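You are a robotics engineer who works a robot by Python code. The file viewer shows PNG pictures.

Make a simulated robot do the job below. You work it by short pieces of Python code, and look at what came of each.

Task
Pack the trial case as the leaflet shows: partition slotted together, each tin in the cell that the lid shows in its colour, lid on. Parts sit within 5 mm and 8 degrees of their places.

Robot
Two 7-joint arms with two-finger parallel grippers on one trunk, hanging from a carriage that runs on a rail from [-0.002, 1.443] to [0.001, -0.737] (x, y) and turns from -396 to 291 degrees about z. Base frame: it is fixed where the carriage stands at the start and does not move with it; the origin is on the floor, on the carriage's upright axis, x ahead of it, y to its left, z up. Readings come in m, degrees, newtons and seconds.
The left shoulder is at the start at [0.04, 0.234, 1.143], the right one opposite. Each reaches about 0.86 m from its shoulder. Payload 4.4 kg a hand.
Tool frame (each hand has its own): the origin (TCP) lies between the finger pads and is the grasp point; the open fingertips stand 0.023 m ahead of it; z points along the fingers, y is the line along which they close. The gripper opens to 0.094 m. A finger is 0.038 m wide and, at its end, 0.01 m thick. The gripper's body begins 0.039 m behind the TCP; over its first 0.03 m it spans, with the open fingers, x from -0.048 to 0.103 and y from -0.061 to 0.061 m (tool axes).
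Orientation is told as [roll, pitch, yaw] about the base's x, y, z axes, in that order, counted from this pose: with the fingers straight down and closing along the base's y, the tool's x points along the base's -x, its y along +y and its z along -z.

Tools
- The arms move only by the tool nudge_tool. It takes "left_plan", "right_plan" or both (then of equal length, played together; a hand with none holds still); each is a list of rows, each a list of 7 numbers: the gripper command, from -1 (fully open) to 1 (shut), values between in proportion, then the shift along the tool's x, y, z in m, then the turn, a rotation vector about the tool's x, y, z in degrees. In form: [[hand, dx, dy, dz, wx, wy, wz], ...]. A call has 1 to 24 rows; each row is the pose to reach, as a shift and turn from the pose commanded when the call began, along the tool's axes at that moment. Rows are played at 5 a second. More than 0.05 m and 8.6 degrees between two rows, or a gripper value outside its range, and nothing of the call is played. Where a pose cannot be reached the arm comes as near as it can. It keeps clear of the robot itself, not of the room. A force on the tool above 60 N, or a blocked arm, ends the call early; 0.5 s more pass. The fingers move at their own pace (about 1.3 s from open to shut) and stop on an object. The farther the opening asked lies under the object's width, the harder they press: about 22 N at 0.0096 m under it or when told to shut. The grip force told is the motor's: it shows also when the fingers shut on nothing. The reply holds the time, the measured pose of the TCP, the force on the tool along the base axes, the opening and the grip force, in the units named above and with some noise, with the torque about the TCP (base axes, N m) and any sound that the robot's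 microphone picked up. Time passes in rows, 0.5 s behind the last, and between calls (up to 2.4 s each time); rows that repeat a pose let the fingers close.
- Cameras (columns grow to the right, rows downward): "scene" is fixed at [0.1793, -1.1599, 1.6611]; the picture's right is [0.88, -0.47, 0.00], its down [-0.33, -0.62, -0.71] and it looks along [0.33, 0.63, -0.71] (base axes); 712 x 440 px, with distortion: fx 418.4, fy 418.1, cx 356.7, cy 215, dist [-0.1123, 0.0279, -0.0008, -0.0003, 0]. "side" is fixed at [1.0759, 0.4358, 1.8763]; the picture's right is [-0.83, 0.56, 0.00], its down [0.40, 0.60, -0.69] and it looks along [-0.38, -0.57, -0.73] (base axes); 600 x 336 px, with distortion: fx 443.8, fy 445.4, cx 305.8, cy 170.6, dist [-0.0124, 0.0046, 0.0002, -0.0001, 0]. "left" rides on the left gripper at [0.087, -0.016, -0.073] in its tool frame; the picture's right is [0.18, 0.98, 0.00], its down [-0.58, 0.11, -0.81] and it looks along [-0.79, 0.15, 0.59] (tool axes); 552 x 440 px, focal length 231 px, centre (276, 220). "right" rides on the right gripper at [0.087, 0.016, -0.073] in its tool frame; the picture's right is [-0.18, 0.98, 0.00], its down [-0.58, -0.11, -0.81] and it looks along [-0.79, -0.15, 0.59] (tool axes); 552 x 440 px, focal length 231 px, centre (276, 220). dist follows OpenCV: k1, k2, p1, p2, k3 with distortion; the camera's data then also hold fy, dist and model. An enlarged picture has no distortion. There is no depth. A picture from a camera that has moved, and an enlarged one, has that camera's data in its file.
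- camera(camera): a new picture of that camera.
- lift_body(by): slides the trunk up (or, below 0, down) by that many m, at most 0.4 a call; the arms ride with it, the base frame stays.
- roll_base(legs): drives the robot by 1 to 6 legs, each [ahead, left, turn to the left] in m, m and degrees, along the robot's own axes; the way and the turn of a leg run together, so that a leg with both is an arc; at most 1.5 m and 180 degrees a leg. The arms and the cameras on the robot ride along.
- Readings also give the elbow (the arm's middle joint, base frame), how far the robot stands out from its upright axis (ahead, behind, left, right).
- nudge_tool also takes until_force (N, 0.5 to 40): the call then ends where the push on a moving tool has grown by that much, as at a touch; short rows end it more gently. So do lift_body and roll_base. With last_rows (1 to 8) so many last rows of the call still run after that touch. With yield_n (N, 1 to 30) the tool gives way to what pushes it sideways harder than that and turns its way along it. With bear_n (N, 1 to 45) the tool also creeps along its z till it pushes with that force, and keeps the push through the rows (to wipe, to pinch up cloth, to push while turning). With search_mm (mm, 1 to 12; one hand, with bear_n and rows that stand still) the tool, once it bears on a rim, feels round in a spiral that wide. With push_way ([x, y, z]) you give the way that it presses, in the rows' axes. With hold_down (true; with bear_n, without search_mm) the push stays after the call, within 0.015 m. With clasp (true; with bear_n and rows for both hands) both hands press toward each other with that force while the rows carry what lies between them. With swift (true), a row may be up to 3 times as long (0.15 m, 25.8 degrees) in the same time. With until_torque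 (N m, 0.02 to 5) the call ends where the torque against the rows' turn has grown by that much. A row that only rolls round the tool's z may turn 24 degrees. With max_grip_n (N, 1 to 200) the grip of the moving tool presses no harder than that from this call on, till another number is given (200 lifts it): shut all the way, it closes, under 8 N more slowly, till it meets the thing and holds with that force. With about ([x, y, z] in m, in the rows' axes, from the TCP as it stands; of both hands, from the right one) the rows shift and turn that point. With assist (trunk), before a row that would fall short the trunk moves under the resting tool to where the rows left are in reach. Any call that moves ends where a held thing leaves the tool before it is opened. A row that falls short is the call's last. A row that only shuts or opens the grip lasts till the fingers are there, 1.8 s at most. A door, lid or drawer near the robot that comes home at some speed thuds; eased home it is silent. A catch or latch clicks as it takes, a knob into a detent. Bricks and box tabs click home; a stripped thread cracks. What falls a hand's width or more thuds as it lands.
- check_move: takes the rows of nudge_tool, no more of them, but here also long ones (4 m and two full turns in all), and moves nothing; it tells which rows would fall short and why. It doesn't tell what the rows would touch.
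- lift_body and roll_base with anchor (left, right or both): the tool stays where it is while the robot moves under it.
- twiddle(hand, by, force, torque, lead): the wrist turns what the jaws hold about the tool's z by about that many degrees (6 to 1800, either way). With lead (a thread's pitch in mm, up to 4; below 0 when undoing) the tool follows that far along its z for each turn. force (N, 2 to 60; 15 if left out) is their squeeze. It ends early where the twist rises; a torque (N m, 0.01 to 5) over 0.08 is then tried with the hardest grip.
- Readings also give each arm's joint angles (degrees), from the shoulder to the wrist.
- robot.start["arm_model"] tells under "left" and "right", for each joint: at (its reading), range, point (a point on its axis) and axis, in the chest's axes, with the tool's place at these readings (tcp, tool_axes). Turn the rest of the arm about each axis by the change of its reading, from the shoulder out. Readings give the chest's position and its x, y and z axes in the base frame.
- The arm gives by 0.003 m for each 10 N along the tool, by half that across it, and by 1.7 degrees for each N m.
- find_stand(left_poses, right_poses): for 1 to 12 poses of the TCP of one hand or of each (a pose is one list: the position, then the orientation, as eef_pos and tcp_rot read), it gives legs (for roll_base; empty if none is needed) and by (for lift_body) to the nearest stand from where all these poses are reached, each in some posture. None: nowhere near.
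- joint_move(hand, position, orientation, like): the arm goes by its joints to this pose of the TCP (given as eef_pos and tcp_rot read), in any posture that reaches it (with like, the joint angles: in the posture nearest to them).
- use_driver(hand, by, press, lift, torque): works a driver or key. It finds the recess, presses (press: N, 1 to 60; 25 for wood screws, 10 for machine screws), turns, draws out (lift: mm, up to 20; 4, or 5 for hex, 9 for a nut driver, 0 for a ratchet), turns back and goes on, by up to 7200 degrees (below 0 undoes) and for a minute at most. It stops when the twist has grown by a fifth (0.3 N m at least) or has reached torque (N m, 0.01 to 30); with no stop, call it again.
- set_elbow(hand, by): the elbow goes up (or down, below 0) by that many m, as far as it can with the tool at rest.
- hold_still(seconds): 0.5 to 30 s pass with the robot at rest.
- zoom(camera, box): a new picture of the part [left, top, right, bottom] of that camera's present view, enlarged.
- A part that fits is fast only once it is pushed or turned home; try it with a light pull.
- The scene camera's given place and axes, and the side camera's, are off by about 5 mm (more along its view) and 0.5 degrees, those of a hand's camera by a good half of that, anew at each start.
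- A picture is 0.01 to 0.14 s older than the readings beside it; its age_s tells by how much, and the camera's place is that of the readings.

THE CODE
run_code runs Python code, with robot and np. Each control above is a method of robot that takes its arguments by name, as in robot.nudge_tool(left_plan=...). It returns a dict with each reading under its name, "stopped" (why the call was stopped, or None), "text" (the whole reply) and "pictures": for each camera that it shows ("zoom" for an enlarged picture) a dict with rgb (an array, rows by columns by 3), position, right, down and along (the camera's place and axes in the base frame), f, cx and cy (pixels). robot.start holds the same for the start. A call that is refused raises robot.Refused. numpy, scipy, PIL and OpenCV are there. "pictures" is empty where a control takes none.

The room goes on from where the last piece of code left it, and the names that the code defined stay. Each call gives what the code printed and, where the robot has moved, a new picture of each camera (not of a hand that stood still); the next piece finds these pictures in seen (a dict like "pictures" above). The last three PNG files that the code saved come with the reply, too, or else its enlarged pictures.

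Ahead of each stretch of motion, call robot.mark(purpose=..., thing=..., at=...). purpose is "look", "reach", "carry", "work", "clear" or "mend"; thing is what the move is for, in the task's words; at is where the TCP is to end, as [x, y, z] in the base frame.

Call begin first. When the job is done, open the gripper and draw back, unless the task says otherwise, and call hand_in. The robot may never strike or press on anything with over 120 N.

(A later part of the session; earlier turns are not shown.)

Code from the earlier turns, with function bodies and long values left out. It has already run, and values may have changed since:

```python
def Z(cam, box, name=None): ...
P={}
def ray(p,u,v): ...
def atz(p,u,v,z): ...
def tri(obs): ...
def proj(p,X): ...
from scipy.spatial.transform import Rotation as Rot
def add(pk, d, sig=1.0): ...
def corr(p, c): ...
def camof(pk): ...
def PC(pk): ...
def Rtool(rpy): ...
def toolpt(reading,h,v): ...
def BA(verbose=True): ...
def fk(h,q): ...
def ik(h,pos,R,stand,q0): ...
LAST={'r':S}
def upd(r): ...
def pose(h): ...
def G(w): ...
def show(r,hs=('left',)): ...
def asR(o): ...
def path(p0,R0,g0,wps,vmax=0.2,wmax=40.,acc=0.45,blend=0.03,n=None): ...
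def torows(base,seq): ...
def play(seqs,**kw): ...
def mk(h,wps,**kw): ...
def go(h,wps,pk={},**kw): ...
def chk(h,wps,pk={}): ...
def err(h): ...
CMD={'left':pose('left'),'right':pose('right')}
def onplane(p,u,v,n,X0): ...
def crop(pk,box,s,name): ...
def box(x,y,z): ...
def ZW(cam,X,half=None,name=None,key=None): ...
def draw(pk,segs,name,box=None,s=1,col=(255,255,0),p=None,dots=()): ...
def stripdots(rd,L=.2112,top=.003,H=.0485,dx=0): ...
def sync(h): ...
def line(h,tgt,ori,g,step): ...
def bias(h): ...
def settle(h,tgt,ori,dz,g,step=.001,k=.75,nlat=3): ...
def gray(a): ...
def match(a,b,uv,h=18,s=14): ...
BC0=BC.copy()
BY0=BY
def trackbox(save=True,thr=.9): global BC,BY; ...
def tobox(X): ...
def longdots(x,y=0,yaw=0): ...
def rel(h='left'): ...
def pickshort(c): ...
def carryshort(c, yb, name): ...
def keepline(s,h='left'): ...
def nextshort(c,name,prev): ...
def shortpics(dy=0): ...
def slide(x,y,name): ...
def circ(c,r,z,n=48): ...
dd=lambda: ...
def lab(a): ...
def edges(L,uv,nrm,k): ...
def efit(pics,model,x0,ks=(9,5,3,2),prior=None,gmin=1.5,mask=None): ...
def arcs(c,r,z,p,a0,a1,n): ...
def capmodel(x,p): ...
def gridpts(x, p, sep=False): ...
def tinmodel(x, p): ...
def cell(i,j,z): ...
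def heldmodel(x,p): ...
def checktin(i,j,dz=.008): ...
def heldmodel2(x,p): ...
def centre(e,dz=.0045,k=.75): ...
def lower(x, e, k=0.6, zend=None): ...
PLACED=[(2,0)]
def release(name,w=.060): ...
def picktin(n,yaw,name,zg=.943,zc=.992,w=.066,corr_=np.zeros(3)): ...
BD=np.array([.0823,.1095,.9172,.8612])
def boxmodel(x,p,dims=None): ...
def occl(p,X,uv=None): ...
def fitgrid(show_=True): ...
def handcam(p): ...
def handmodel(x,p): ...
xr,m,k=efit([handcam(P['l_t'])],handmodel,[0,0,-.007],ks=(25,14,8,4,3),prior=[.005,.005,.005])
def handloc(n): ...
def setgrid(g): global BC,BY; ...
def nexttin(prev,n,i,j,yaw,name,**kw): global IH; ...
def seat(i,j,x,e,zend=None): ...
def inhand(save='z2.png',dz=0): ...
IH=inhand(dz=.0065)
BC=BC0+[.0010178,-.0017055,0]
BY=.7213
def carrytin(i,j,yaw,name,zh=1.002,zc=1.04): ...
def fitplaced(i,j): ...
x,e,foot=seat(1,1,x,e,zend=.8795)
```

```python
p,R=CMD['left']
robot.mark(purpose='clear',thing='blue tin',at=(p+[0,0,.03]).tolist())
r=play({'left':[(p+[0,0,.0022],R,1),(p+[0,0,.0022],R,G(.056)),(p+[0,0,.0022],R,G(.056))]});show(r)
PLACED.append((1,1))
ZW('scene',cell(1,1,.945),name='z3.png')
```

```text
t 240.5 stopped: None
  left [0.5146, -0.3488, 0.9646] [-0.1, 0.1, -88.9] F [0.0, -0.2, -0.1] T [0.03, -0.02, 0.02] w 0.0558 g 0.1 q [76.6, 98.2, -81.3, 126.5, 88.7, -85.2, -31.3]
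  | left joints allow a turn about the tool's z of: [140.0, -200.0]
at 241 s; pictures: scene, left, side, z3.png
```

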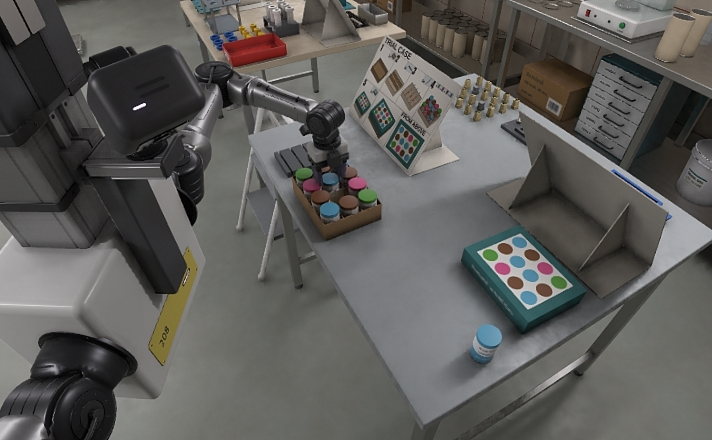

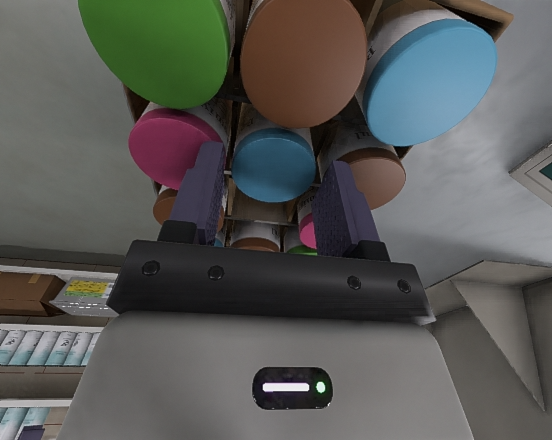

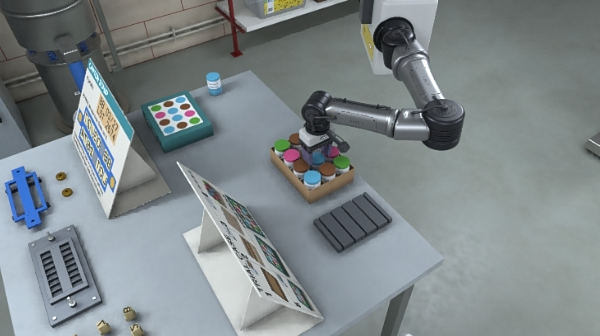

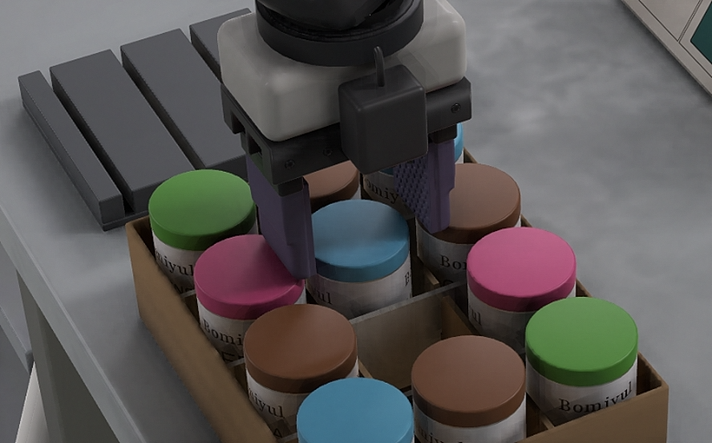

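```python
picktin('blue2',-90,'blue tin',zg=.9505,corr_=np.array([-.001,-.001,0]))
IH=inhand(dz=.006)
x,e=carrytin(1,2,-90,'blue tin',zc=1.044)
g=fitgrid()
```

```text
21 every row is in reach
t 246.0 stopped: None
  left [0.5879, -0.9234, 0.9481] [-0.1, 0.1, -88.9] F [-0.1, 0.1, -0.1] T [-0.01, 0.01, 0.0] w 0.0479 g 22.2 q [84.1, 3.7, -84.4, 49.6, 82.1, -90.3, -14.2]
  | left joints allow a turn about the tool's z of: [150.0, -190.0]
meas-cmd mm [ 0.7426 -0.8847 -2.4   ] deg [0.0984 0.1016 0.3788]
in hand mm [-0.3625  0.0355 -5.1516] 0.38 94
21 every row is in reach
t 250.7 stopped: None
  left [0.5162, -0.4015, 1.0069] [-0.1, 0.1, -88.9] F [0.4, 0.3, -0.1] T [-0.03, 0.02, -0.02] w 0.0479 g 21.3 q [81.4, 90.2, -77.8, 127.6, 92.2, -92.9, -22.3]
  | left joints allow a turn about the tool's z of: [150.0, -190.0]
meas-cmd mm [-0.9717  0.7695 -0.2516] deg [0.0984 0.1016 0.3788]
tin [ 0.5168 -0.4015  0.9938] fit 0.23 125 tin-cell mm [-0.3319  0.4478] tin-cmd [ -0.3364   0.8102 -13.3469] tin-read [  0.6353   0.0407 -13.0952]
grid moved [0.1887 0.2381] -0.03716946549728792 0.2928293982821621 33
at 251 s; pictures: scene, left, side, z2.png, z1.png
```

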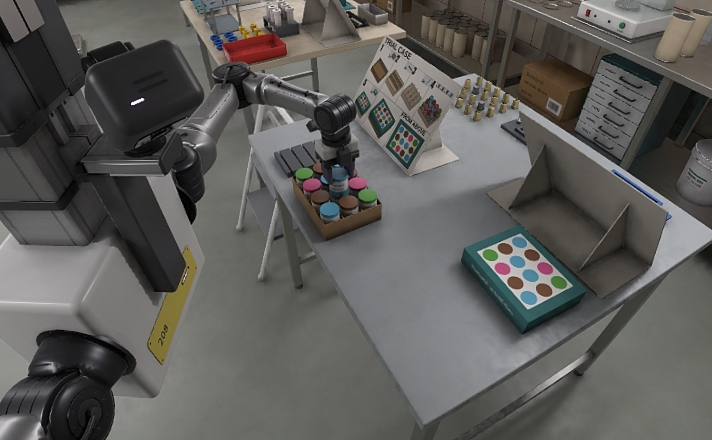

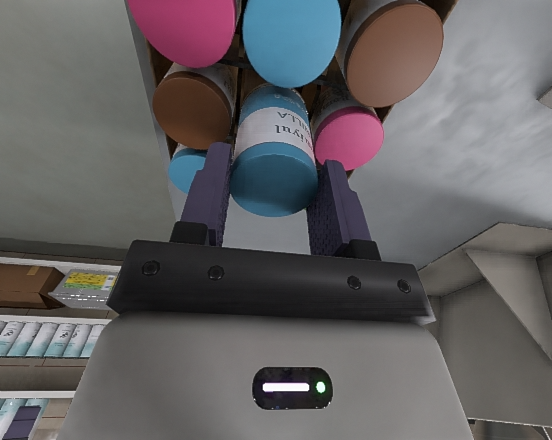

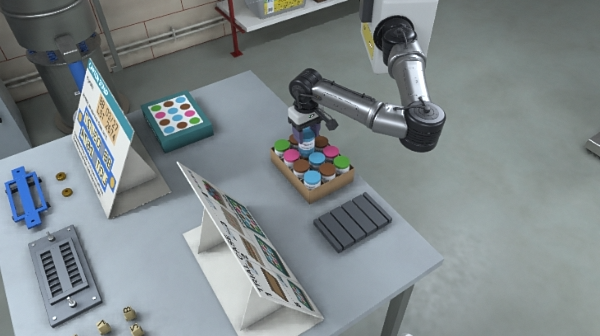

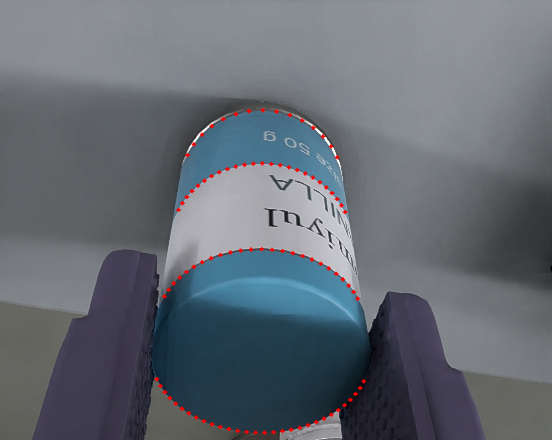

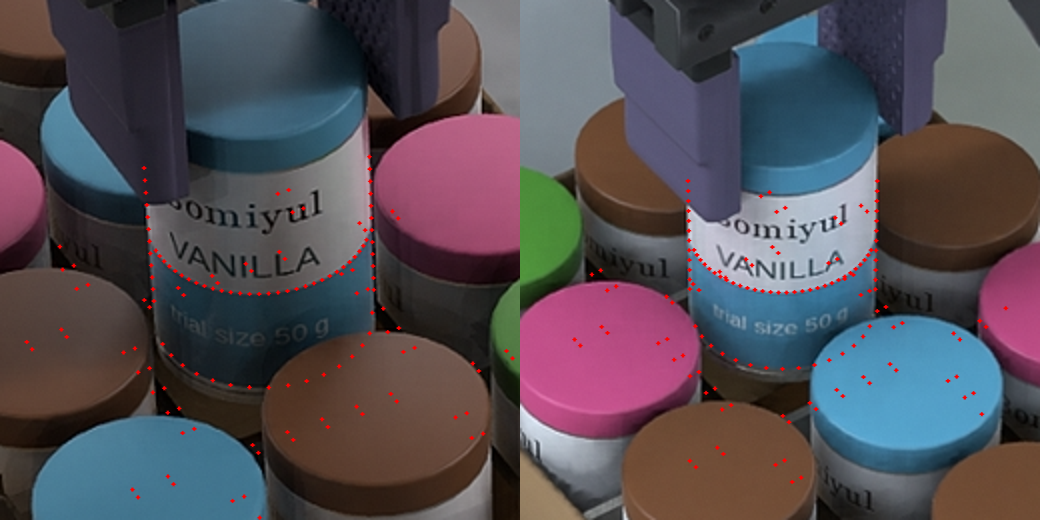

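```python
x,e,foot=seat(1,2,x,e,zend=.879)
assert foot is not None and foot<.885
r=release('blue tin',w=.056);show(r);PLACED.append((1,2))
ZW('scene',cell(1,2,.935),name='z1.png');ZW('side',cell(1,2,.935),name='z2.png')
print(r['text'])
```

```text
foot z 0.8777 rows 14
  in box mm [ -0.1 -28.4 963.8] rot [-0.1, 0.1, -88.9] F [0.0, 0.7, -0.2] T [-0.02, 0.03, -0.01] stop None
t 254.7 stopped: None
  left [0.5174, -0.4026, 0.9636] [-0.1, 0.1, -88.9] F [0.7, -0.5, -0.4] T [0.0, 0.01, -0.01] w 0.0559 g 0.1 q [76.7, 90.0, -80.9, 127.4, 87.4, -86.8, -22.3]
  | left joints allow a turn about the tool's z of: [150.0, -190.0]
time_s: 254.7
left_eef_pos: [0.5174, -0.4026, 0.9636]
left_tcp_rot: [-0.1, 0.1, -88.9]
left_wrist_force: [0.7, -0.5, -0.4]
left_mean force: [-0.21, -0.46, -0.18]
left_torque: [0.0, 0.01, -0.01]
left_grip_width: 0.0559
left_grasp_force: 0.1
left_joint angles: [76.7, 90.0, -80.9, 127.4, 87.4, -86.8, -22.3]
left_elbow: [0.3576, -0.1175, 1.1461]
right_eef_pos: [0.0665, -1.1266, 1.1323]
right_tcp_rot: [0.0, 0.0, -29.2]
right_wrist_force: [-0.5, 0.0, -0.4]
right_mean force: [0.02, 0.09, -0.18]
right_torque: [-0.03, 0.01, 0.0]
right_grip_width: 0.0938
right_grasp_force: 0.0
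right_joint angles: [17.5, 101.1, 4.3, 130.0, -67.5, 99.6, -139.4]
right_elbow: [-0.2564, -1.1622, 1.228]
left joints allow a turn about the tool's z of: [150.0, -190.0]
trunk travel left (down, up): [-0.604, 0.166]
robot x, y, heading: [0.0039, -0.6109, -29.5]
stands out: [0.403, 0.094, 0.679, 0.68]
chest position: [0.0006, -0.6126, 1.1485]
chest axes: [[0.8725, -0.4887, 0.0], [0.4887, 0.8725, 0.0], [0.0, 0.0, 1.0]]
at 255 s; pictures: scene, left, side, z1.png, z2.png
```

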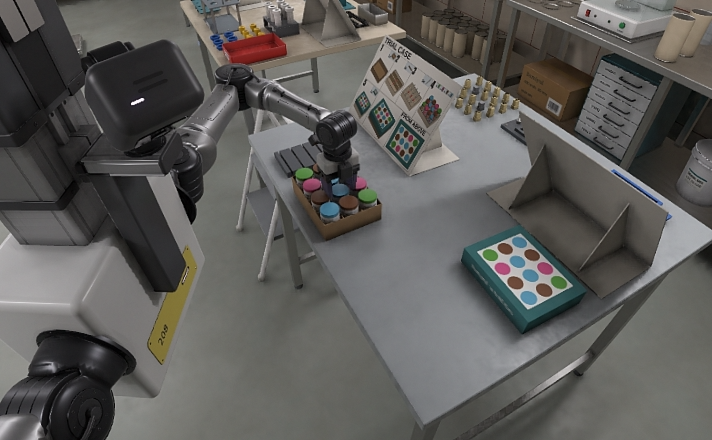

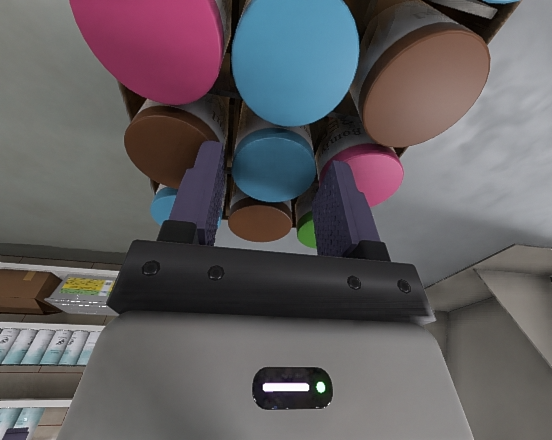

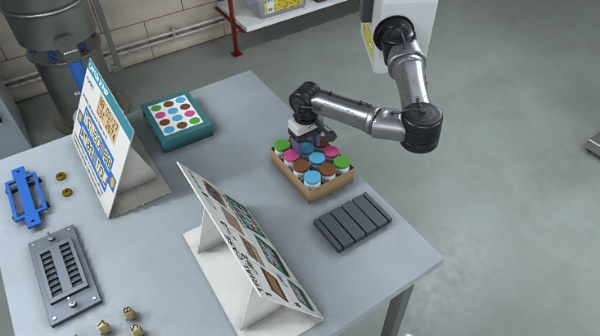

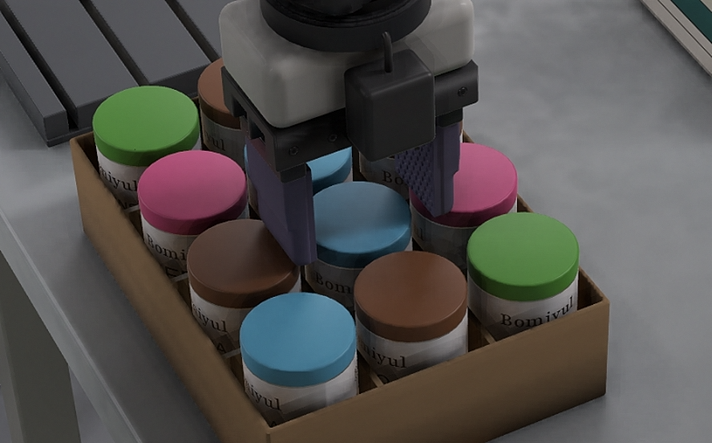

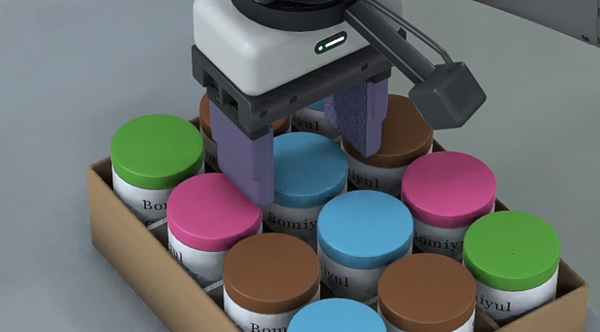

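```python
LC=np.array([.7838,-.8192,.909]);LY=np.radians(-2.1)
def lidR(x): return Rot.from_euler('xyz',[x[3],x[4],x[5]]).as_matrix()
LD=np.array([.0864,.1143,.047,.045,.0185])
def lidlocal(p,x,D,dots=True,edges=True):
    hx,hy,H,pt,rd=D;R=lidR(x);v=R.T@(p['position']-x[:3]);sx,sy=np.sign(v[0]),np.sign(v[1]);pts=[];T=[]
    if dots:
        for i in(-1,0,1):
            for j in(-1.5,-.5,.5,1.5):
                for a in np.linspace(0,2*np.pi,12,endpoint=False): pts.append([i*pt+rd*np.cos(a),j*pt+rd*np.sin(a),0]);T.append([-np.sin(a),np.cos(a),0])
    if edges:
        for u in np.linspace(-.92,.92,20):
            pts.append([-sx*hx,u*hy,0]);T.append([0,1,0]);pts.append([u*hx,-sy*hy,0]);T.append([1,0,0])
            pts.append([sx*hx,u*hy,-H]);T.append([0,1,0]);pts.append([u*hx,sy*hy,-H]);T.append([1,0,0])
        for z in np.linspace(-H+.005,-.005,10):
            pts.append([sx*hx,-sy*hy,z]);T.append([0,0,1]);pts.append([-sx*hx,sy*hy,z]);T.append([0,0,1])
    return np.array(pts)@R.T+x[:3],np.array(T,float)@R.T
P['sc_lid2']=Z('scene',[450,215,595,345]);P['sd_lid2']=Z('side',[130,85,225,160])
pics=[PC('sc_lid2'),PC('sd_lid2')]
x0=np.r_[LC,0,0,LY,LD[3:]]
xx,m,k=efit(pics,lambda x,p:lidlocal(p,x[:6],np.r_[LD[:3],x[6:]],edges=False),x0,ks=(6,4,2),prior=[.003]*3+[.02]*3+[.002,.002]);print(xx,np.degrees(xx[3:6]),m,k)
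x0=np.r_[xx[:6],LD[:3],xx[6:]]
xx,m,k=efit(pics,lambda x,p:lidlocal(p,x[:6],x[6:]),x0,ks=(5,3,2),prior=[.003]*3+[.02]*3+[.002]*5,gmin=1.0);print(xx,np.degrees(xx[3:6]),m,k)
LX=xx[:6];LD=xx[6:]
draw('sc_lid2',[],'z1.png',(120,20,600,410),2,dots=lidlocal(pics[0],LX,LD)[0]);draw('sd_lid2',[],'z2.png',(120,10,480,320),2,dots=lidlocal(pics[1],LX,LD)[0])
# tray outline from the first pictures
def bm(x,p): return boxmodel(x[:3],p,x[3:])
xb,m,k=efit([PC('sc_box'),PC('sd_box')],bm,np.r_[BC0[:2],np.radians(BY0),BD],ks=(4,3,2),prior=[.002,.002,.01,.002,.002,.002,.002],gmin=1.0);print(xb,np.degrees(xb[2]),m,k,BC0)
draw('sc_box',[],'z3.png',(120,20,600,440),2,dots=bm(xb,PC('sc_box'))[0])
```

```text
[ 0.7838 -0.8189  0.9096  0.001  -0.0012 -0.0367  0.045   0.0181] [ 0.0577 -0.0662 -2.1038] 0.10146005001873645 296
[ 0.7839 -0.819   0.9095  0.0019 -0.0008 -0.0363  0.0872  0.1144  0.0504  0.045   0.0181] [ 0.1073 -0.0484 -2.0806] 0.13358143741133058 488
[ 0.5156 -0.3721  0.0159  0.0828  0.1093  0.9189  0.8586] 0.9130277074720314 0.2525516462199721 225 [ 0.5161 -0.3725  0.    ]
at 255 s; pictures: z1.png, z2.png, z3.png
```

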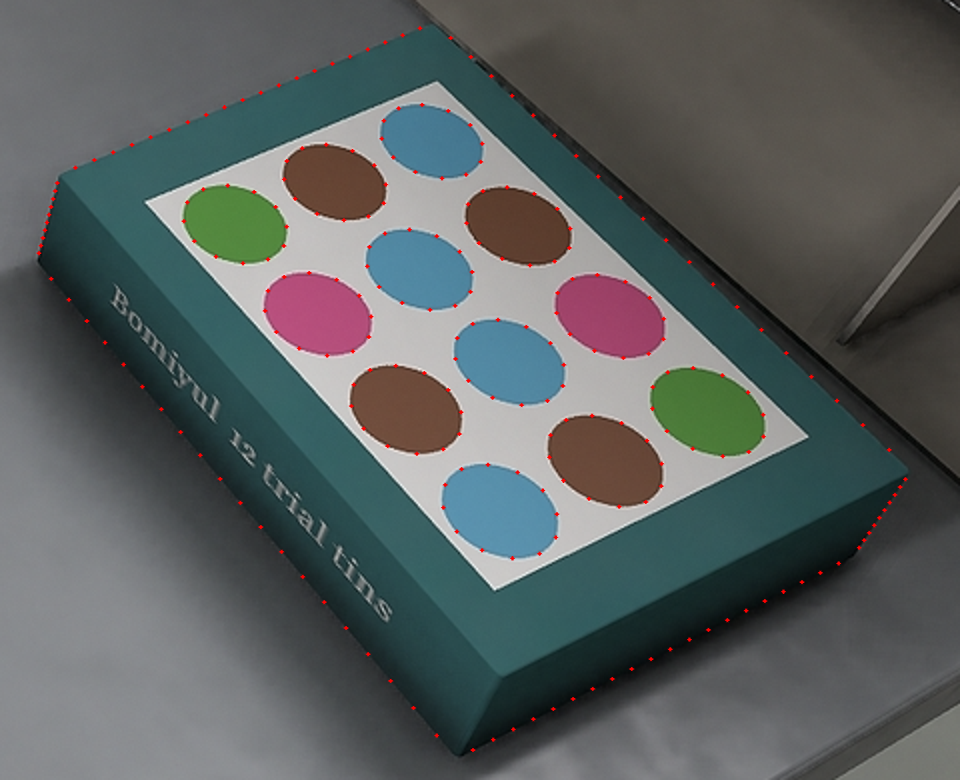

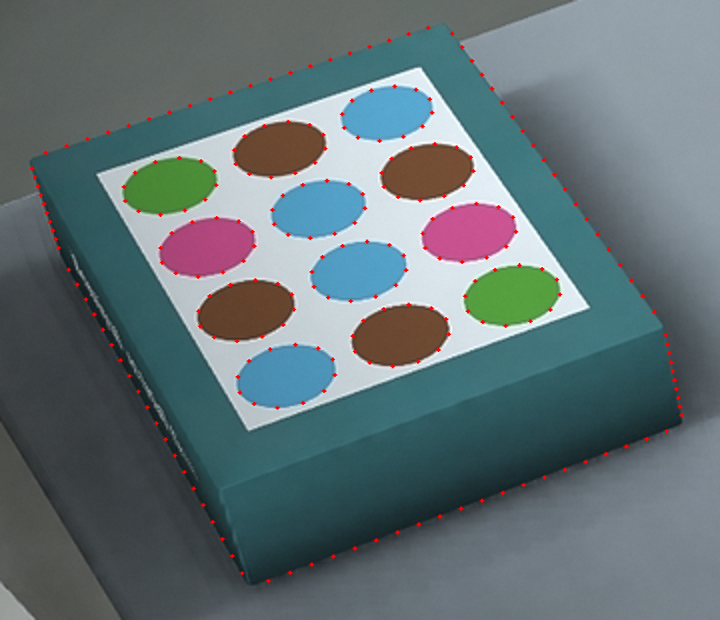

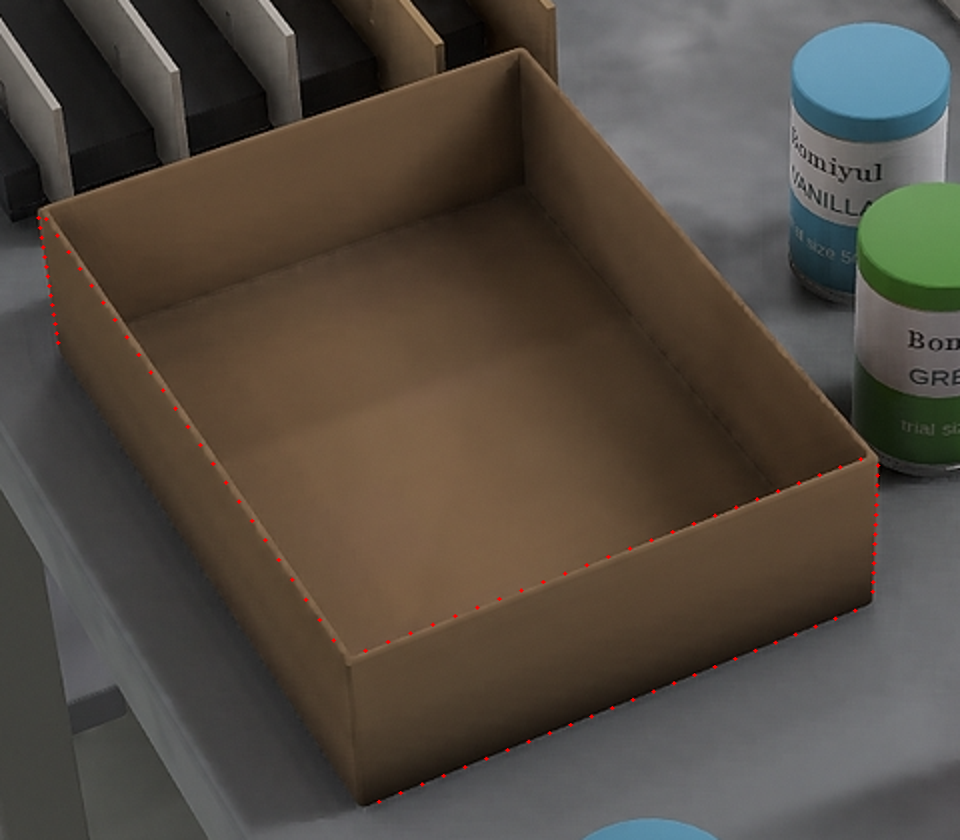

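```python
TH,PH,WO=27.,6.,.044
def clasppose(h,c,yaw,gap,dx=-.006,dzc=-.0215,th=TH,ph=PH):
    # c: centre of the lid's top; fingertip corners touch its short side
    s=1 if h=='left' else -1;t,f=np.radians(th),np.radians(ph)
    y=np.array([np.cos(t),0,np.sin(t)]);z=np.cos(f)*np.array([np.sin(t),0,-np.cos(t)])+np.sin(f)*np.array([0,-s,0]);R=np.stack([np.cross(y,z),y,z],1)
    ct=np.array([dx,s*(LD[1]+gap),dzc]);p=ct-R@np.array([-s*.019,0,.021])
    Rz=Rot.from_euler('z',yaw).as_matrix();return np.array(c)+Rz@p,Rz@R
def rpy(R): return Rot.from_matrix(R@np.diag([-1.,1,-1])).as_euler('xyz',degrees=True)
ql=np.array(LAST['r']['left_joint angles']);qr=np.array([85,40,-90,60,85,-85,0.])
for h in('left','right'):
    p,R=clasppose(h,LX[:3],LX[5],0);print(h,p,rpy(R))
    fin=[p+R@[a,b,.023] for a in(-.019,.019) for b in(-WO/2-.01,WO/2+.01)];print('  lowest finger',min(f[2] for f in fin),'body',min((p+R@[a,b,-.039])[2] for a in(-.048,.048) for b in(-.061,.061)),'cam',p+R@[.087,0,-.073])
for st in[(-.735,-4,1.148),(-.735,-2,1.148),(-.735,-6,1.148)]:
    print(st)
    for h,q0s in(('left',[ql]),('right',[np.array(LAST['r']['right_joint angles']),np.array([70,30,40,50,-60,60,-60.])])):
        for q0 in q0s:
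            q=q0
            for c,yaw in[(LX[:3]+[-.1,0,.08],LX[5]),(LX[:3],LX[5]),(LX[:3]+[0,0,.1],LX[5]),(np.r_[.517,LX[1],1.01],0)]:
                p,R=clasppose(h,c,yaw,0);q,e,el=ik(h,p,R,st,q);print('  ',h,np.round(q),round(e,1),el)
pl,pr=[clasppose(h,LX[:3],LX[5],0) for h in('left','right')]
print(robot.find_stand(left_poses=[list(pl[0])+list(rpy(pl[1]))],right_poses=[list(pr[0])+list(rpy(pr[1]))])['text'])
```

```text
left [ 0.7742 -0.683   0.9048] [ 27.1275  -5.344  -94.8125]
  lowest finger 0.8681531403245151 body 0.9072262659204785 cam [ 0.7488 -0.5879  0.9614]
right [ 0.7644 -0.9538  0.9048] [ 27.1275   5.344  -89.3488]
  lowest finger 0.8681531403245151 body 0.9072262659204785 cam [ 0.7302 -0.8736  0.9776]
(-0.735, -4, 1.148)
   left [ 85.  26. -85.  82.  65. -73. -30.] 0.0 [ 0.415  -0.3952  1.1204]
   left [ 79.  11. -84.  44.  68. -60. -52.] 0.0 [ 0.426  -0.4909  1.0818]
   left [ 87.  12. -82.  48.  71. -68. -52.] 0.0 [ 0.4311 -0.4806  1.133 ]
   left [ 84.  34. -82. 120.  61. -89.  -3.] 0.0 [ 0.3944 -0.3432  1.1153]
   right [-65. 146.  50.  93. -90.  40. -34.] 47.3 [ 0.3117 -1.1816  1.2667]
   right [-65. 146.  42.  89. -87.  27. -39.] 152.5 [ 0.3113 -1.1842  1.263 ]
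   right [-65. 146.  52.  84. -82.  38. -46.] 115.3 [ 0.3118 -1.1812  1.2674]
   right [ -58.  138.   50.  120. -105.   49.  -12.] 0.0 [ 0.2686 -1.221   1.2859]
   right [  60.   23.  -41.   83. -137.   92.  -57.] 0.0 [ 0.3333 -1.1179  0.9934]
   right [  67.   10.  -44.   43. -139.   71.  -73.] 0.0 [ 0.3722 -1.038   1.0243]
   right [  74.   11.  -43.   47. -137.   81.  -71.] 0.0 [ 0.3833 -1.0457  1.0684]
   right [  50.   34.  -37.  120. -130.  106.  -41.] 0.0 [ 0.2693 -1.1854  0.9605]
(-0.735, -2, 1.148)
   left [ 85.  23. -86.  80.  65. -72. -31.] 0.0 [ 0.4087 -0.3996  1.1212]
   left [ 79.   6. -84.  39.  69. -59. -55.] 0.0 [ 0.4183 -0.5041  1.0827]
   left [ 87.   8. -82.  44.  72. -68. -55.] 0.0 [ 0.4236 -0.4921  1.1342]
   left [ 83.  32. -82. 118.  60. -89.  -5.] 0.0 [ 0.3875 -0.3442  1.1138]
   right [-65. 146.  49.  91. -90.  41. -33.] 30.8 [ 0.3271 -1.1708  1.2661]
   right [-65. 146.  40.  87. -86.  27. -39.] 136.5 [ 0.3267 -1.1737  1.2623]
   right [-65. 146.  50.  82. -81.  39. -46.] 98.4 [ 0.3271 -1.1704  1.2668]
   right [ -57.  135.   49.  122. -106.   50.  -12.] 0.0 [ 0.273  -1.2249  1.2837]
   right [  59.   25.  -40.   85. -137.   93.  -56.] 0.0 [ 0.3375 -1.1215  0.9897]
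   right [  65.   13.  -43.   47. -139.   72.  -71.] 0.0 [ 0.3751 -1.0467  1.0152]
   right [  73.   14.  -42.   51. -137.   82.  -70.] 0.0 [ 0.3877 -1.0531  1.0597]
   right [  48.   37.  -35.  122. -129.  107.  -40.] 0.0 [ 0.2738 -1.1882  0.96  ]
(-0.735, -6, 1.148)
   left [ 85.  29. -85.  85.  65. -73. -29.] 0.0 [ 0.421  -0.3911  1.1197]
   left [ 79.  15. -84.  49.  67. -60. -50.] 0.0 [ 0.4332 -0.4798  1.0812]
   left [ 87.  16. -82.  52.  71. -69. -50.] 0.0 [ 0.4381 -0.4707  1.132 ]
   left [ 84.  37. -82. 122.  61. -90.  -2.] 0.0 [ 0.4011 -0.3424  1.1164]
   right [-65. 146.  51.  94. -91.  40. -34.] 63.8 [ 0.296  -1.1919  1.2673]
   right [-65. 146.  43.  90. -88.  27. -39.] 168.8 [ 0.2956 -1.1943  1.2636]
   right [-65. 146.  53.  85. -83.  37. -46.] 132.4 [ 0.296  -1.1915  1.268 ]
   right [ -59.  141.   51.  118. -104.   48.  -13.] 0.0 [ 0.264  -1.2169  1.2877]
   right [  62.   20.  -43.   80. -137.   91.  -58.] 0.0 [ 0.3291 -1.1141  0.9975]
   right [  69.    6.  -45.   38. -138.   69.  -75.] 0.0 [ 0.3695 -1.0277  1.0351]
   right [  76.    7.  -44.   42. -137.   79.  -73.] 0.0 [ 0.3789 -1.037   1.0782]
   right [  51.   32.  -39.  118. -130.  106.  -42.] 0.0 [ 0.2647 -1.1825  0.9612]
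legs: None
by: None
at 255 s; pictures: scene, side
```

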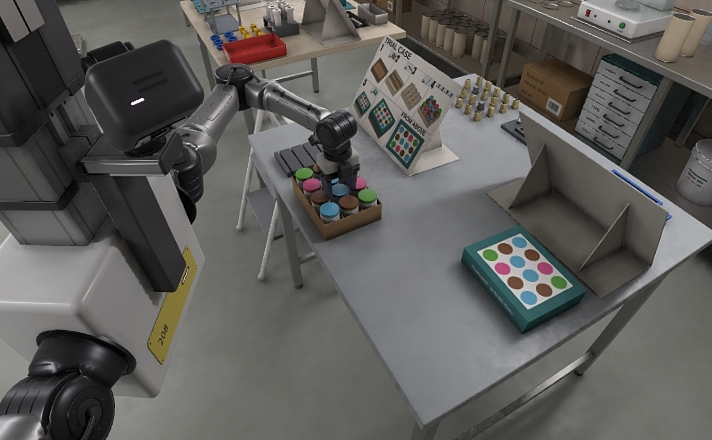

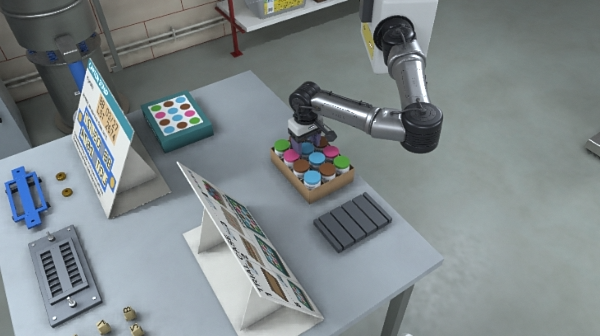

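```python
def fs(c,hs=('left','right'),**kw):
    a={}
    for h in hs:
        p,R=clasppose(h,c,LX[5],0,**kw);a[h+'_poses']=[[float(v) for v in list(p)+list(rpy(R))]]
    return robot.find_stand(**a)['text'].replace('\n','; ')
print('left',fs(LX[:3],('left',)));print('right',fs(LX[:3],('right',)))
for dx in(-.02,-.05,-.1,-.2): print(dx,fs(LX[:3]+[dx,0,0]))
for th in(35,45): print(th,fs(LX[:3],th=th))
print('up',fs(LX[:3]+[0,0,.1]))
q=np.array([85,30,85,80,-65,72,-60.])
for c,yaw in[(LX[:3]+[-.2,0,.12],LX[5]),(LX[:3]+[-.1,0,.08],LX[5]),(LX[:3],LX[5]),(LX[:3]+[0,0,.1],LX[5]),(np.r_[.517,LX[1],1.01],0)]:
    p,R=clasppose('right',c,yaw,0);q,e,el=ik('right',p,R,(-.735,-3,1.148),q);print(np.round(q),round(e,1),el)
```

```text
left legs: [[0.0, 0.0, -15.0]]; by: 0.0
right legs: [[0.0226, -0.0397, 0.0], [0.0, 0.0, 60.0]]; by: 0.0
-0.02 legs: [[0.0595, -0.1054, 0.0], [0.0, 0.0, 30.0]]; by: -0.1
-0.05 legs: [[0.0595, -0.1054, 0.0], [0.0, 0.0, 15.0]]; by: -0.1
-0.1 legs: [[0.0595, -0.1054, 0.0], [0.0, 0.0, 30.0]]; by: -0.1
-0.2 legs: [[0.0, 0.0, 15.0]]; by: 0.0
35 legs: [[0.0595, -0.1054, 0.0], [0.0, 0.0, 30.0]]; by: -0.1
45 legs: [[0.0595, -0.1054, 0.0], [0.0, 0.0, 15.0]]; by: -0.1
up legs: None; by: None
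[  51.   24.  -28.  108. -140.  112.  -52.] 0.0 [ 0.3066 -1.1245  0.9481]
[  56.   19.  -32.   84. -144.   97.  -62.] 0.0 [ 0.3345 -1.0936  0.9687]
[  64.    9.  -35.   45. -146.   74.  -75.] 0.0 [ 0.372  -1.0298  1.0092]
[  71.   10.  -34.   49. -145.   84.  -74.] 0.0 [ 0.3855 -1.0356  1.0526]
[  43.   28.  -27.  121. -137.  114.  -48.] 0.0 [ 0.2717 -1.1463  0.9221]
at 255 s; pictures: scene, side
```

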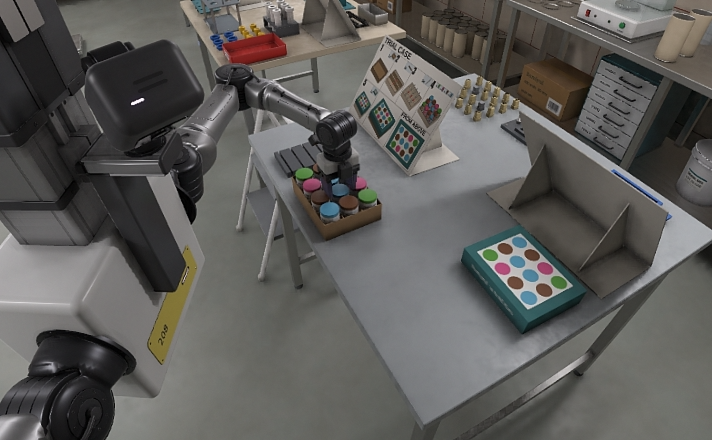

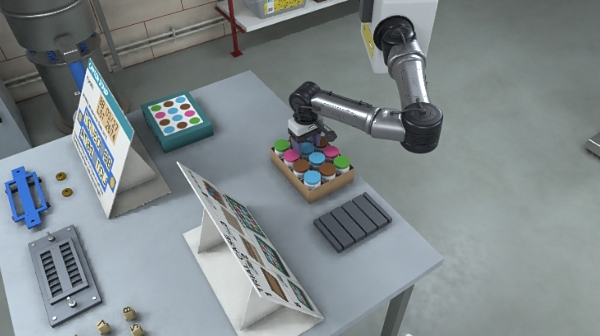

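```python
KW=dict(dx=-.010,dzc=-.021,th=28.,ph=6.)
pl,Rl=clasppose('left',LX[:3],LX[5],.004,**KW);pr,Rr=clasppose('right',LX[:3],LX[5],.004,**KW)
print(pl,rpy(Rl),pr,rpy(Rr))
p,R=CMD['left']
robot.mark(purpose='reach',thing='lid',at=pl.tolist())
hov=pl+[-.04,.025,.085]
s=mk('left',[(p+[0,0,.045],R,G(.056),.12,.02),(hov,Rl,G(WO),.2)])
c=robot.check_move(left_plan=torows(CMD['left'],s))['text'];print(len(s),c);assert 'every row' in c
r=play({'left':s});show(r);err('left')
# unobstructed view of the packed tray
P['sc_full']=Z('scene',[280,140,395,245],'z1.png');P['sd_full']=Z('side',[262,118,366,208],'z2.png')
```

```text
[ 0.7701 -0.6789  0.9052] [ 28.1307  -5.2955 -94.9055] [ 0.7599 -0.9577  0.9052] [ 28.1307   5.2955 -89.2558]
12 every row is in reach
t 257.6 stopped: None
  left [0.7297, -0.6535, 0.9904] [28.1, -5.1, -94.7] F [0.1, 0.7, 0.2] T [0.01, 0.02, 0.0] w 0.0439 g 0.1 q [82.7, 47.4, -81.3, 88.7, 61.1, -77.2, -21.4]
  | left joints allow a turn about the tool's z of: [150.0, -270.0]
meas-cmd mm [-0.3668  0.3741  0.221 ] deg [0.1974 0.0141 0.2027]
at 258 s; pictures: scene, left, side, z1.png, z2.png
```

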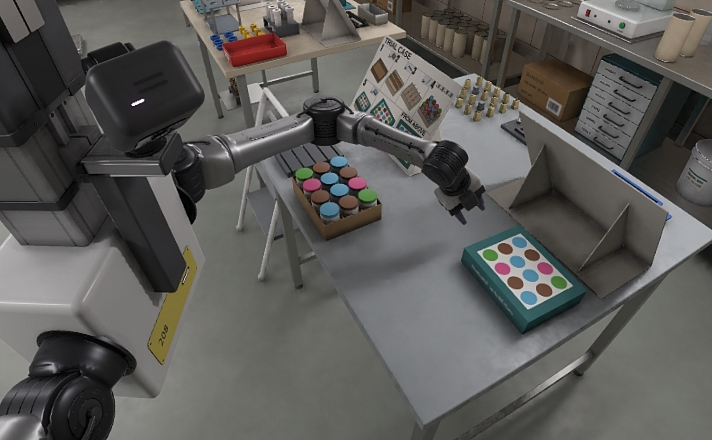

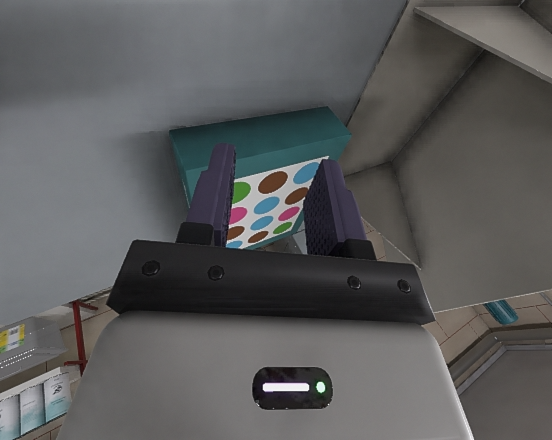

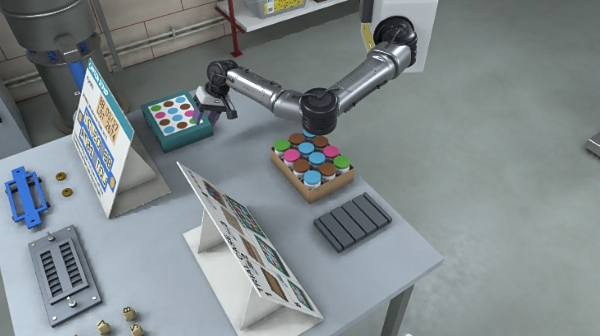

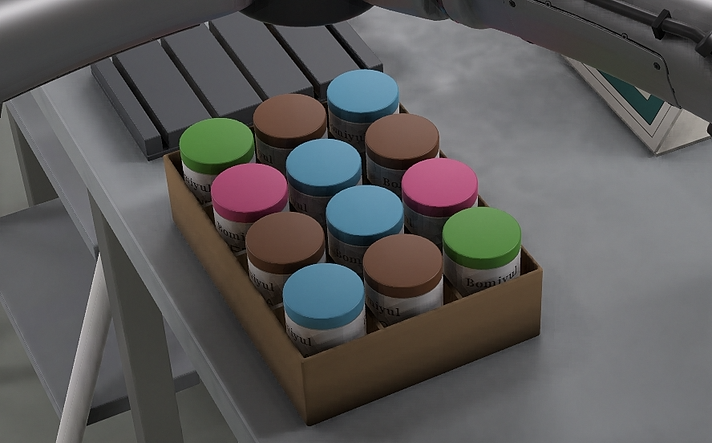

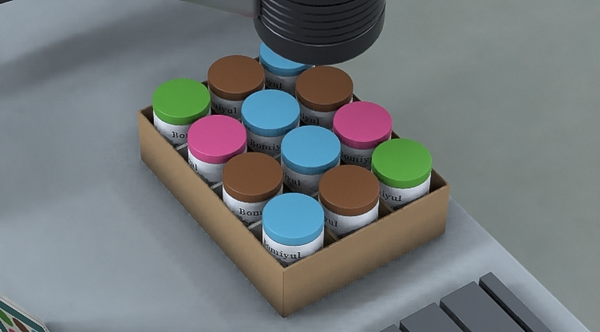

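```python
for j in range(4):
    for i in range(3):
        c=cell(i,j,.9385);xx,m,k=efit([PC('sc_full'),PC('sd_full')],capmodel,np.r_[c,.0243,.0096],ks=(5,3,2),prior=[.003,.003,.003,.0002,.0003])
        print((i,j),np.round((xx[:2]-c[:2])*1000,1),round(xx[2],4),round(m,2),end=' | ')
    print()
xb2,m,k=efit([PC('sc_full'),PC('sd_full')],bm,np.r_[BC[:2]+[-.0005,.0003],np.radians(BY),xb[3:]],ks=(3,2,2),prior=[.002,.002,.01,.001,.001,.001,.001],gmin=1.0);print(xb2,np.degrees(xb2[2]),m,k,BC,BY)
draw('sc_full',[],'z1.png',(140,120,580,440),2,dots=bm(xb2,PC('sc_full'))[0]);draw('sd_full',[],'z2.png',(120,70,480,330),2,dots=bm(xb2,PC('sd_full'))[0])
r=upd(robot.roll_base(legs=[[.0353,-.1184,25.2]],anchor='left'));print(r['text']);err('left')
```

```text
(0, 0) [ 0.8 -0.4] 0.9392 0.25 | (1, 0) [-0.2  0.2] 0.9391 0.25 | (2, 0) [0.1 0.9] 0.9389 0.29 | 
(0, 1) [0.2 0.5] 0.9393 0.27 | (1, 1) [-1.5  0.3] 0.9388 0.27 | (2, 1) [ 0.6 -0.6] 0.9392 0.3 | 
(0, 2) [0.2 0.6] 0.9392 0.3 | (1, 2) [ 0.6 -0.3] 0.9393 0.28 | (2, 2) [0.1 0.6] 0.9393 0.32 | 
(0, 3) [0.3 0.3] 0.9393 0.23 | (1, 3) [0. 1.] 0.9392 0.21 | (2, 3) [-0.1 -0.2] 0.9392 0.19 | 
[ 0.5172 -0.3739  0.0123  0.0826  0.1095  0.9188  0.8588] 0.7045120048987694 0.24635982477305335 231 [ 0.5171 -0.3742  0.    ] 0.7213
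time_s: 261.8
left_eef_pos: [0.7307, -0.6652, 0.9895]
left_tcp_rot: [28.0, -5.0, -95.6]
left_wrist_force: [-1.1, -0.3, -0.5]
left_torque: [0.03, 0.01, 0.02]
left_grip_width: 0.0439
left_grasp_force: 0.0
left_joint angles: [84.9, 23.4, -82.6, 69.3, 66.6, -70.3, -41.4]
left_elbow: [0.4257, -0.4142, 1.1161]
right_eef_pos: [0.2714, -1.1745, 1.1324]
right_tcp_rot: [0.0, 0.0, -5.1]
right_wrist_force: [-0.5, -0.2, 0.3]
right_torque: [0.02, -0.02, 0.01]
right_grip_width: 0.0938
right_grasp_force: 0.0
right_joint angles: [17.0, 101.7, 5.2, 129.6, -66.8, 99.5, -139.7]
right_elbow: [-0.0062, -1.3353, 1.2299]
trunk travel left (down, up): [-0.602, 0.168]
robot x, y, heading: [0.0025, -0.7325, -4.9]
stands out: [0.761, 0.094, 0.431, 0.679]
chest position: [-0.0001, -0.7344, 1.145]
chest axes: [[0.9962, -0.087, -0.0002], [0.087, 0.9962, 0.0], [0.0002, 0.0, 1.0]]
meas-cmd mm [  0.6332 -11.3259  -0.679 ] deg [ 0.3062  0.1025 -0.7062]
at 262 s; pictures: scene, right, left, side, z1.png, z2.png
```

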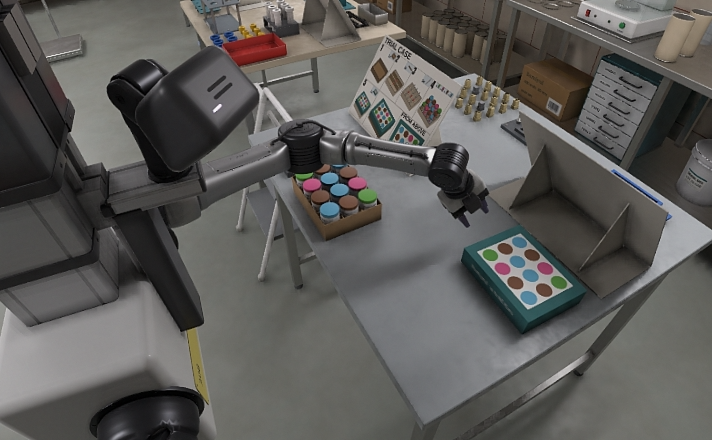

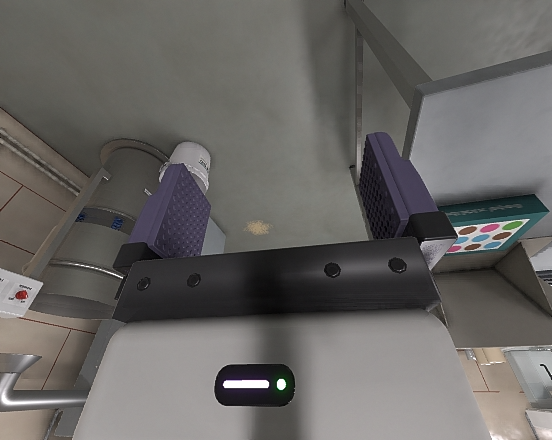

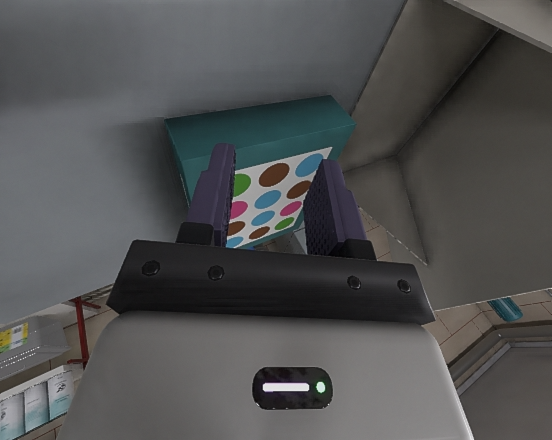

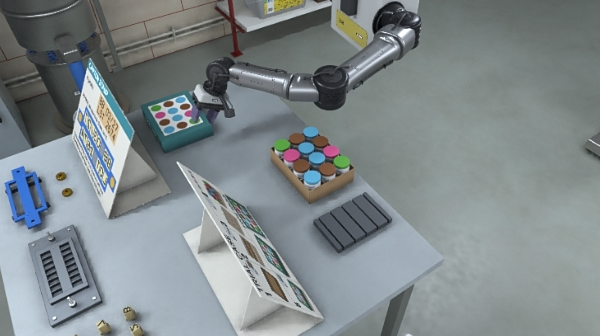

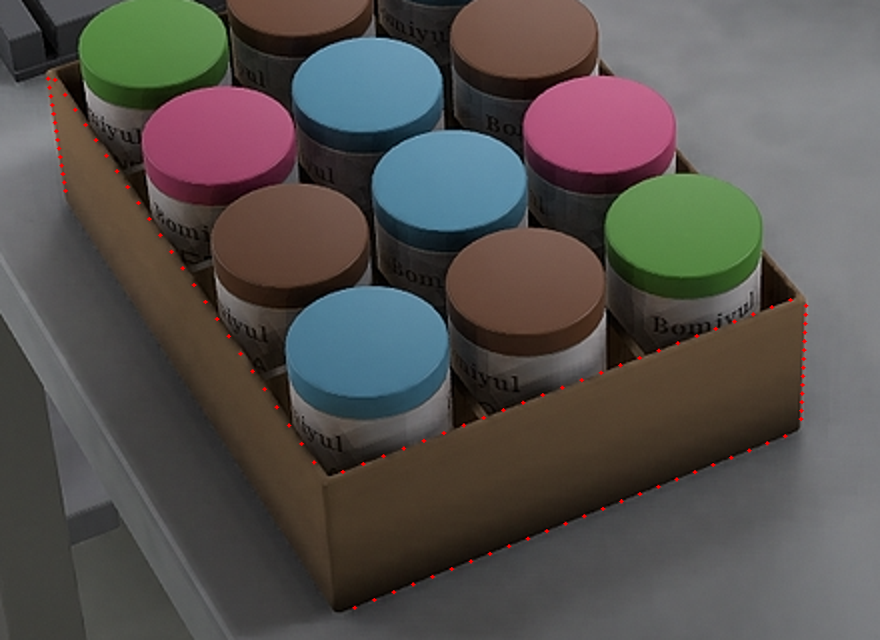

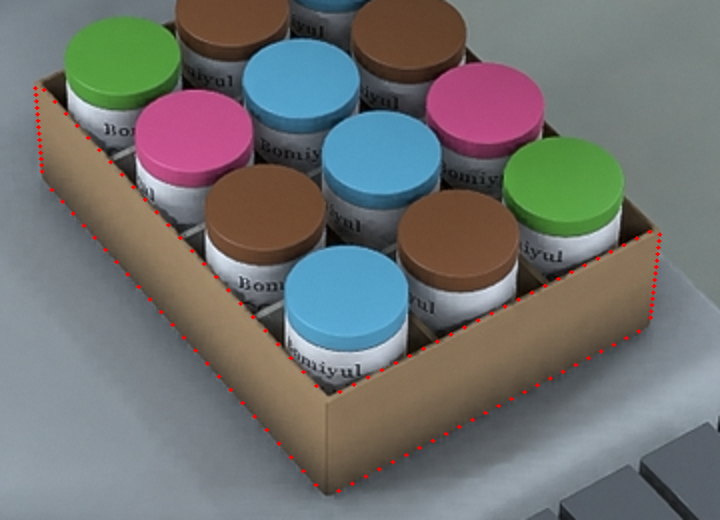

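```python
sync('left');sync('right')
hovr=pr+[-.04,-.02,.075]
s=mk('right',[(hovr,Rr,G(WO))],vmax=.22);print(len(s));print(robot.check_move(right_plan=torows(CMD['right'],s))['text'])
s2=mk('right',[(hovr,Rr,G(WO)),(pr,Rr,G(WO),.08)],vmax=.23);print(len(s2));print(robot.check_move(right_plan=torows(CMD['right'],s2))['text'])
sl_=mk('left',[(pl+[0,.006,.03],Rl,G(WO)),(pl,Rl,G(WO),.06)],vmax=.1);print(robot.check_move(left_plan=torows(CMD['left'],sl_))['text'])
q=np.array(LAST['r']['right_joint angles']);st=(-.7344,-5.0,1.145)
for q0 in([80,30,-80,80,-100,75,-60],):
    q=np.array(q0,float)
    for p in(hovr,pr,pr+[0,0,.1],pr+[-.267,0,.1],pr+[-.267,0,.03]):
        q,e,el=ik('right',p,Rr,st,q);print(np.round(q),round(e,1),el)
```

```text
15
right hand would fall short: row 12, 13, 14, 15 (row 12: joint 1, 2 at its end (1 is at the shoulder); short by 0.016 m and 3.0 degrees; another posture of the arm reaches the last pose; with assist the robot looks for a place from which the rows are in reach)
19
right hand would fall short: row 11, 12, 13, 14, 15, 16, 17, 18, 19 (row 11: joint 1, 2 at its end (1 is at the shoulder); short by 0.016 m and 3.0 degrees; another posture of the arm reaches the last pose; with assist the robot looks for a place from which the rows are in reach)
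every row is in reach
[  83.   27.  -80.   65. -110.   67.  -55.] 0.0 [ 0.353  -1.1406  1.1082]
[  78.   16.  -81.   45. -110.   59.  -64.] 0.0 [ 0.3743 -1.0736  1.0752]
[  86.   17.  -79.   48. -107.   67.  -63.] 0.0 [ 0.3775 -1.084   1.1255]
[  81.   49.  -78.  122. -116.   81.  -22.] 0.0 [ 0.2612 -1.2567  1.1084]
[  74.   49.  -82.  121. -125.   76.  -21.] 0.0 [ 0.2548 -1.2558  1.0748]
at 262 s; pictures: scene, side
```

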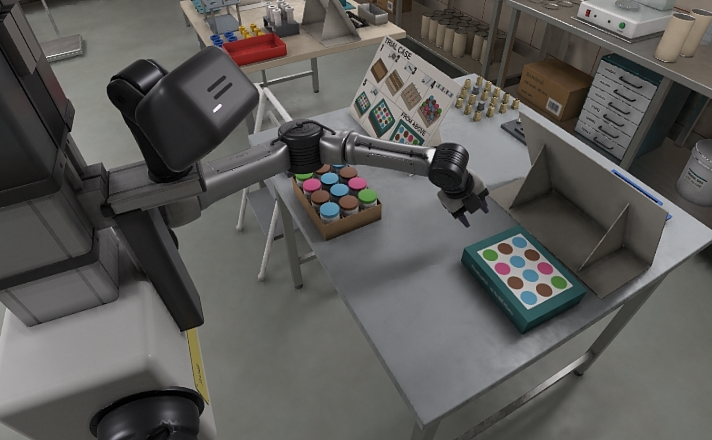

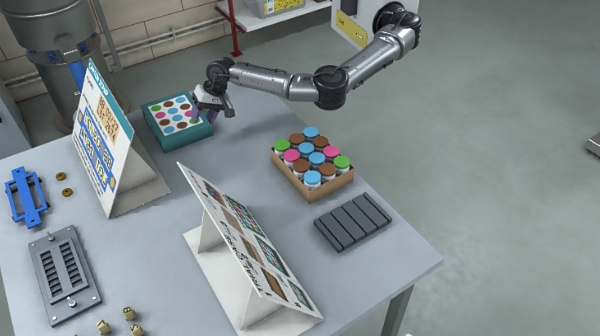

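```python
qa=np.array(LAST['r']['right_joint angles']);qb,e,el=ik('right',hovr,Rr,st,np.array([80,30,-80,80,-100,75,-60.]))
C=Rot.from_euler('z',st[1],degrees=True).as_matrix()
for a in np.linspace(0,1,11):
    p,R,pts=fk('right',qa+(qb-qa)*a);print(round(a,1),C@p+[0,st[0],st[2]],'elbow',C@pts[3]+[0,st[0],st[2]],'z',C@R[:,2])
```

```text
0.0 [ 0.2712 -1.1757  1.1336] elbow [-0.0057 -1.3367  1.2295] z [ 0.0013 -0.0001 -1.    ]
0.1 [ 0.3083 -1.1979  1.1113] elbow [ 0.0052 -1.3452  1.1809] z [ 0.0923  0.135  -0.9865]
0.2 [ 0.3499 -1.2118  1.083 ] elbow [ 0.0274 -1.347   1.1361] z [ 0.1672  0.2411 -0.956 ]
0.3 [ 0.3961 -1.2141  1.0515] elbow [ 0.0595 -1.342   1.0976] z [ 0.2221  0.3188 -0.9214]
0.4 [ 0.446  -1.2032  1.0201] elbow [ 0.0994 -1.3303  1.0677] z [ 0.2582  0.3688 -0.8929]
0.5 [ 0.4976 -1.1794  0.9923] elbow [ 0.1447 -1.3121  1.048 ] z [ 0.2798  0.3917 -0.8765]
0.6 [ 0.5487 -1.1451  0.9706] elbow [ 0.1925 -1.2878  1.0394] z [ 0.2945  0.3867 -0.8739]
0.7 [ 0.5971 -1.1039  0.9572] elbow [ 0.2398 -1.2579  1.0421] z [ 0.3116  0.3527 -0.8823]
0.8 [ 0.6418 -1.0599  0.9533] elbow [ 0.284  -1.2228  1.0554] z [ 0.3412  0.2894 -0.8943]
0.9 [ 0.6827 -1.0169  0.9604] elbow [ 0.3224 -1.1835  1.0781] z [ 0.3924  0.199  -0.898 ]
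1.0 [ 0.7199 -0.9777  0.9802] elbow [ 0.353  -1.1406  1.1082] z [ 0.4704  0.0875 -0.8781]
at 262 s; pictures: none, as the robot has not moved
```

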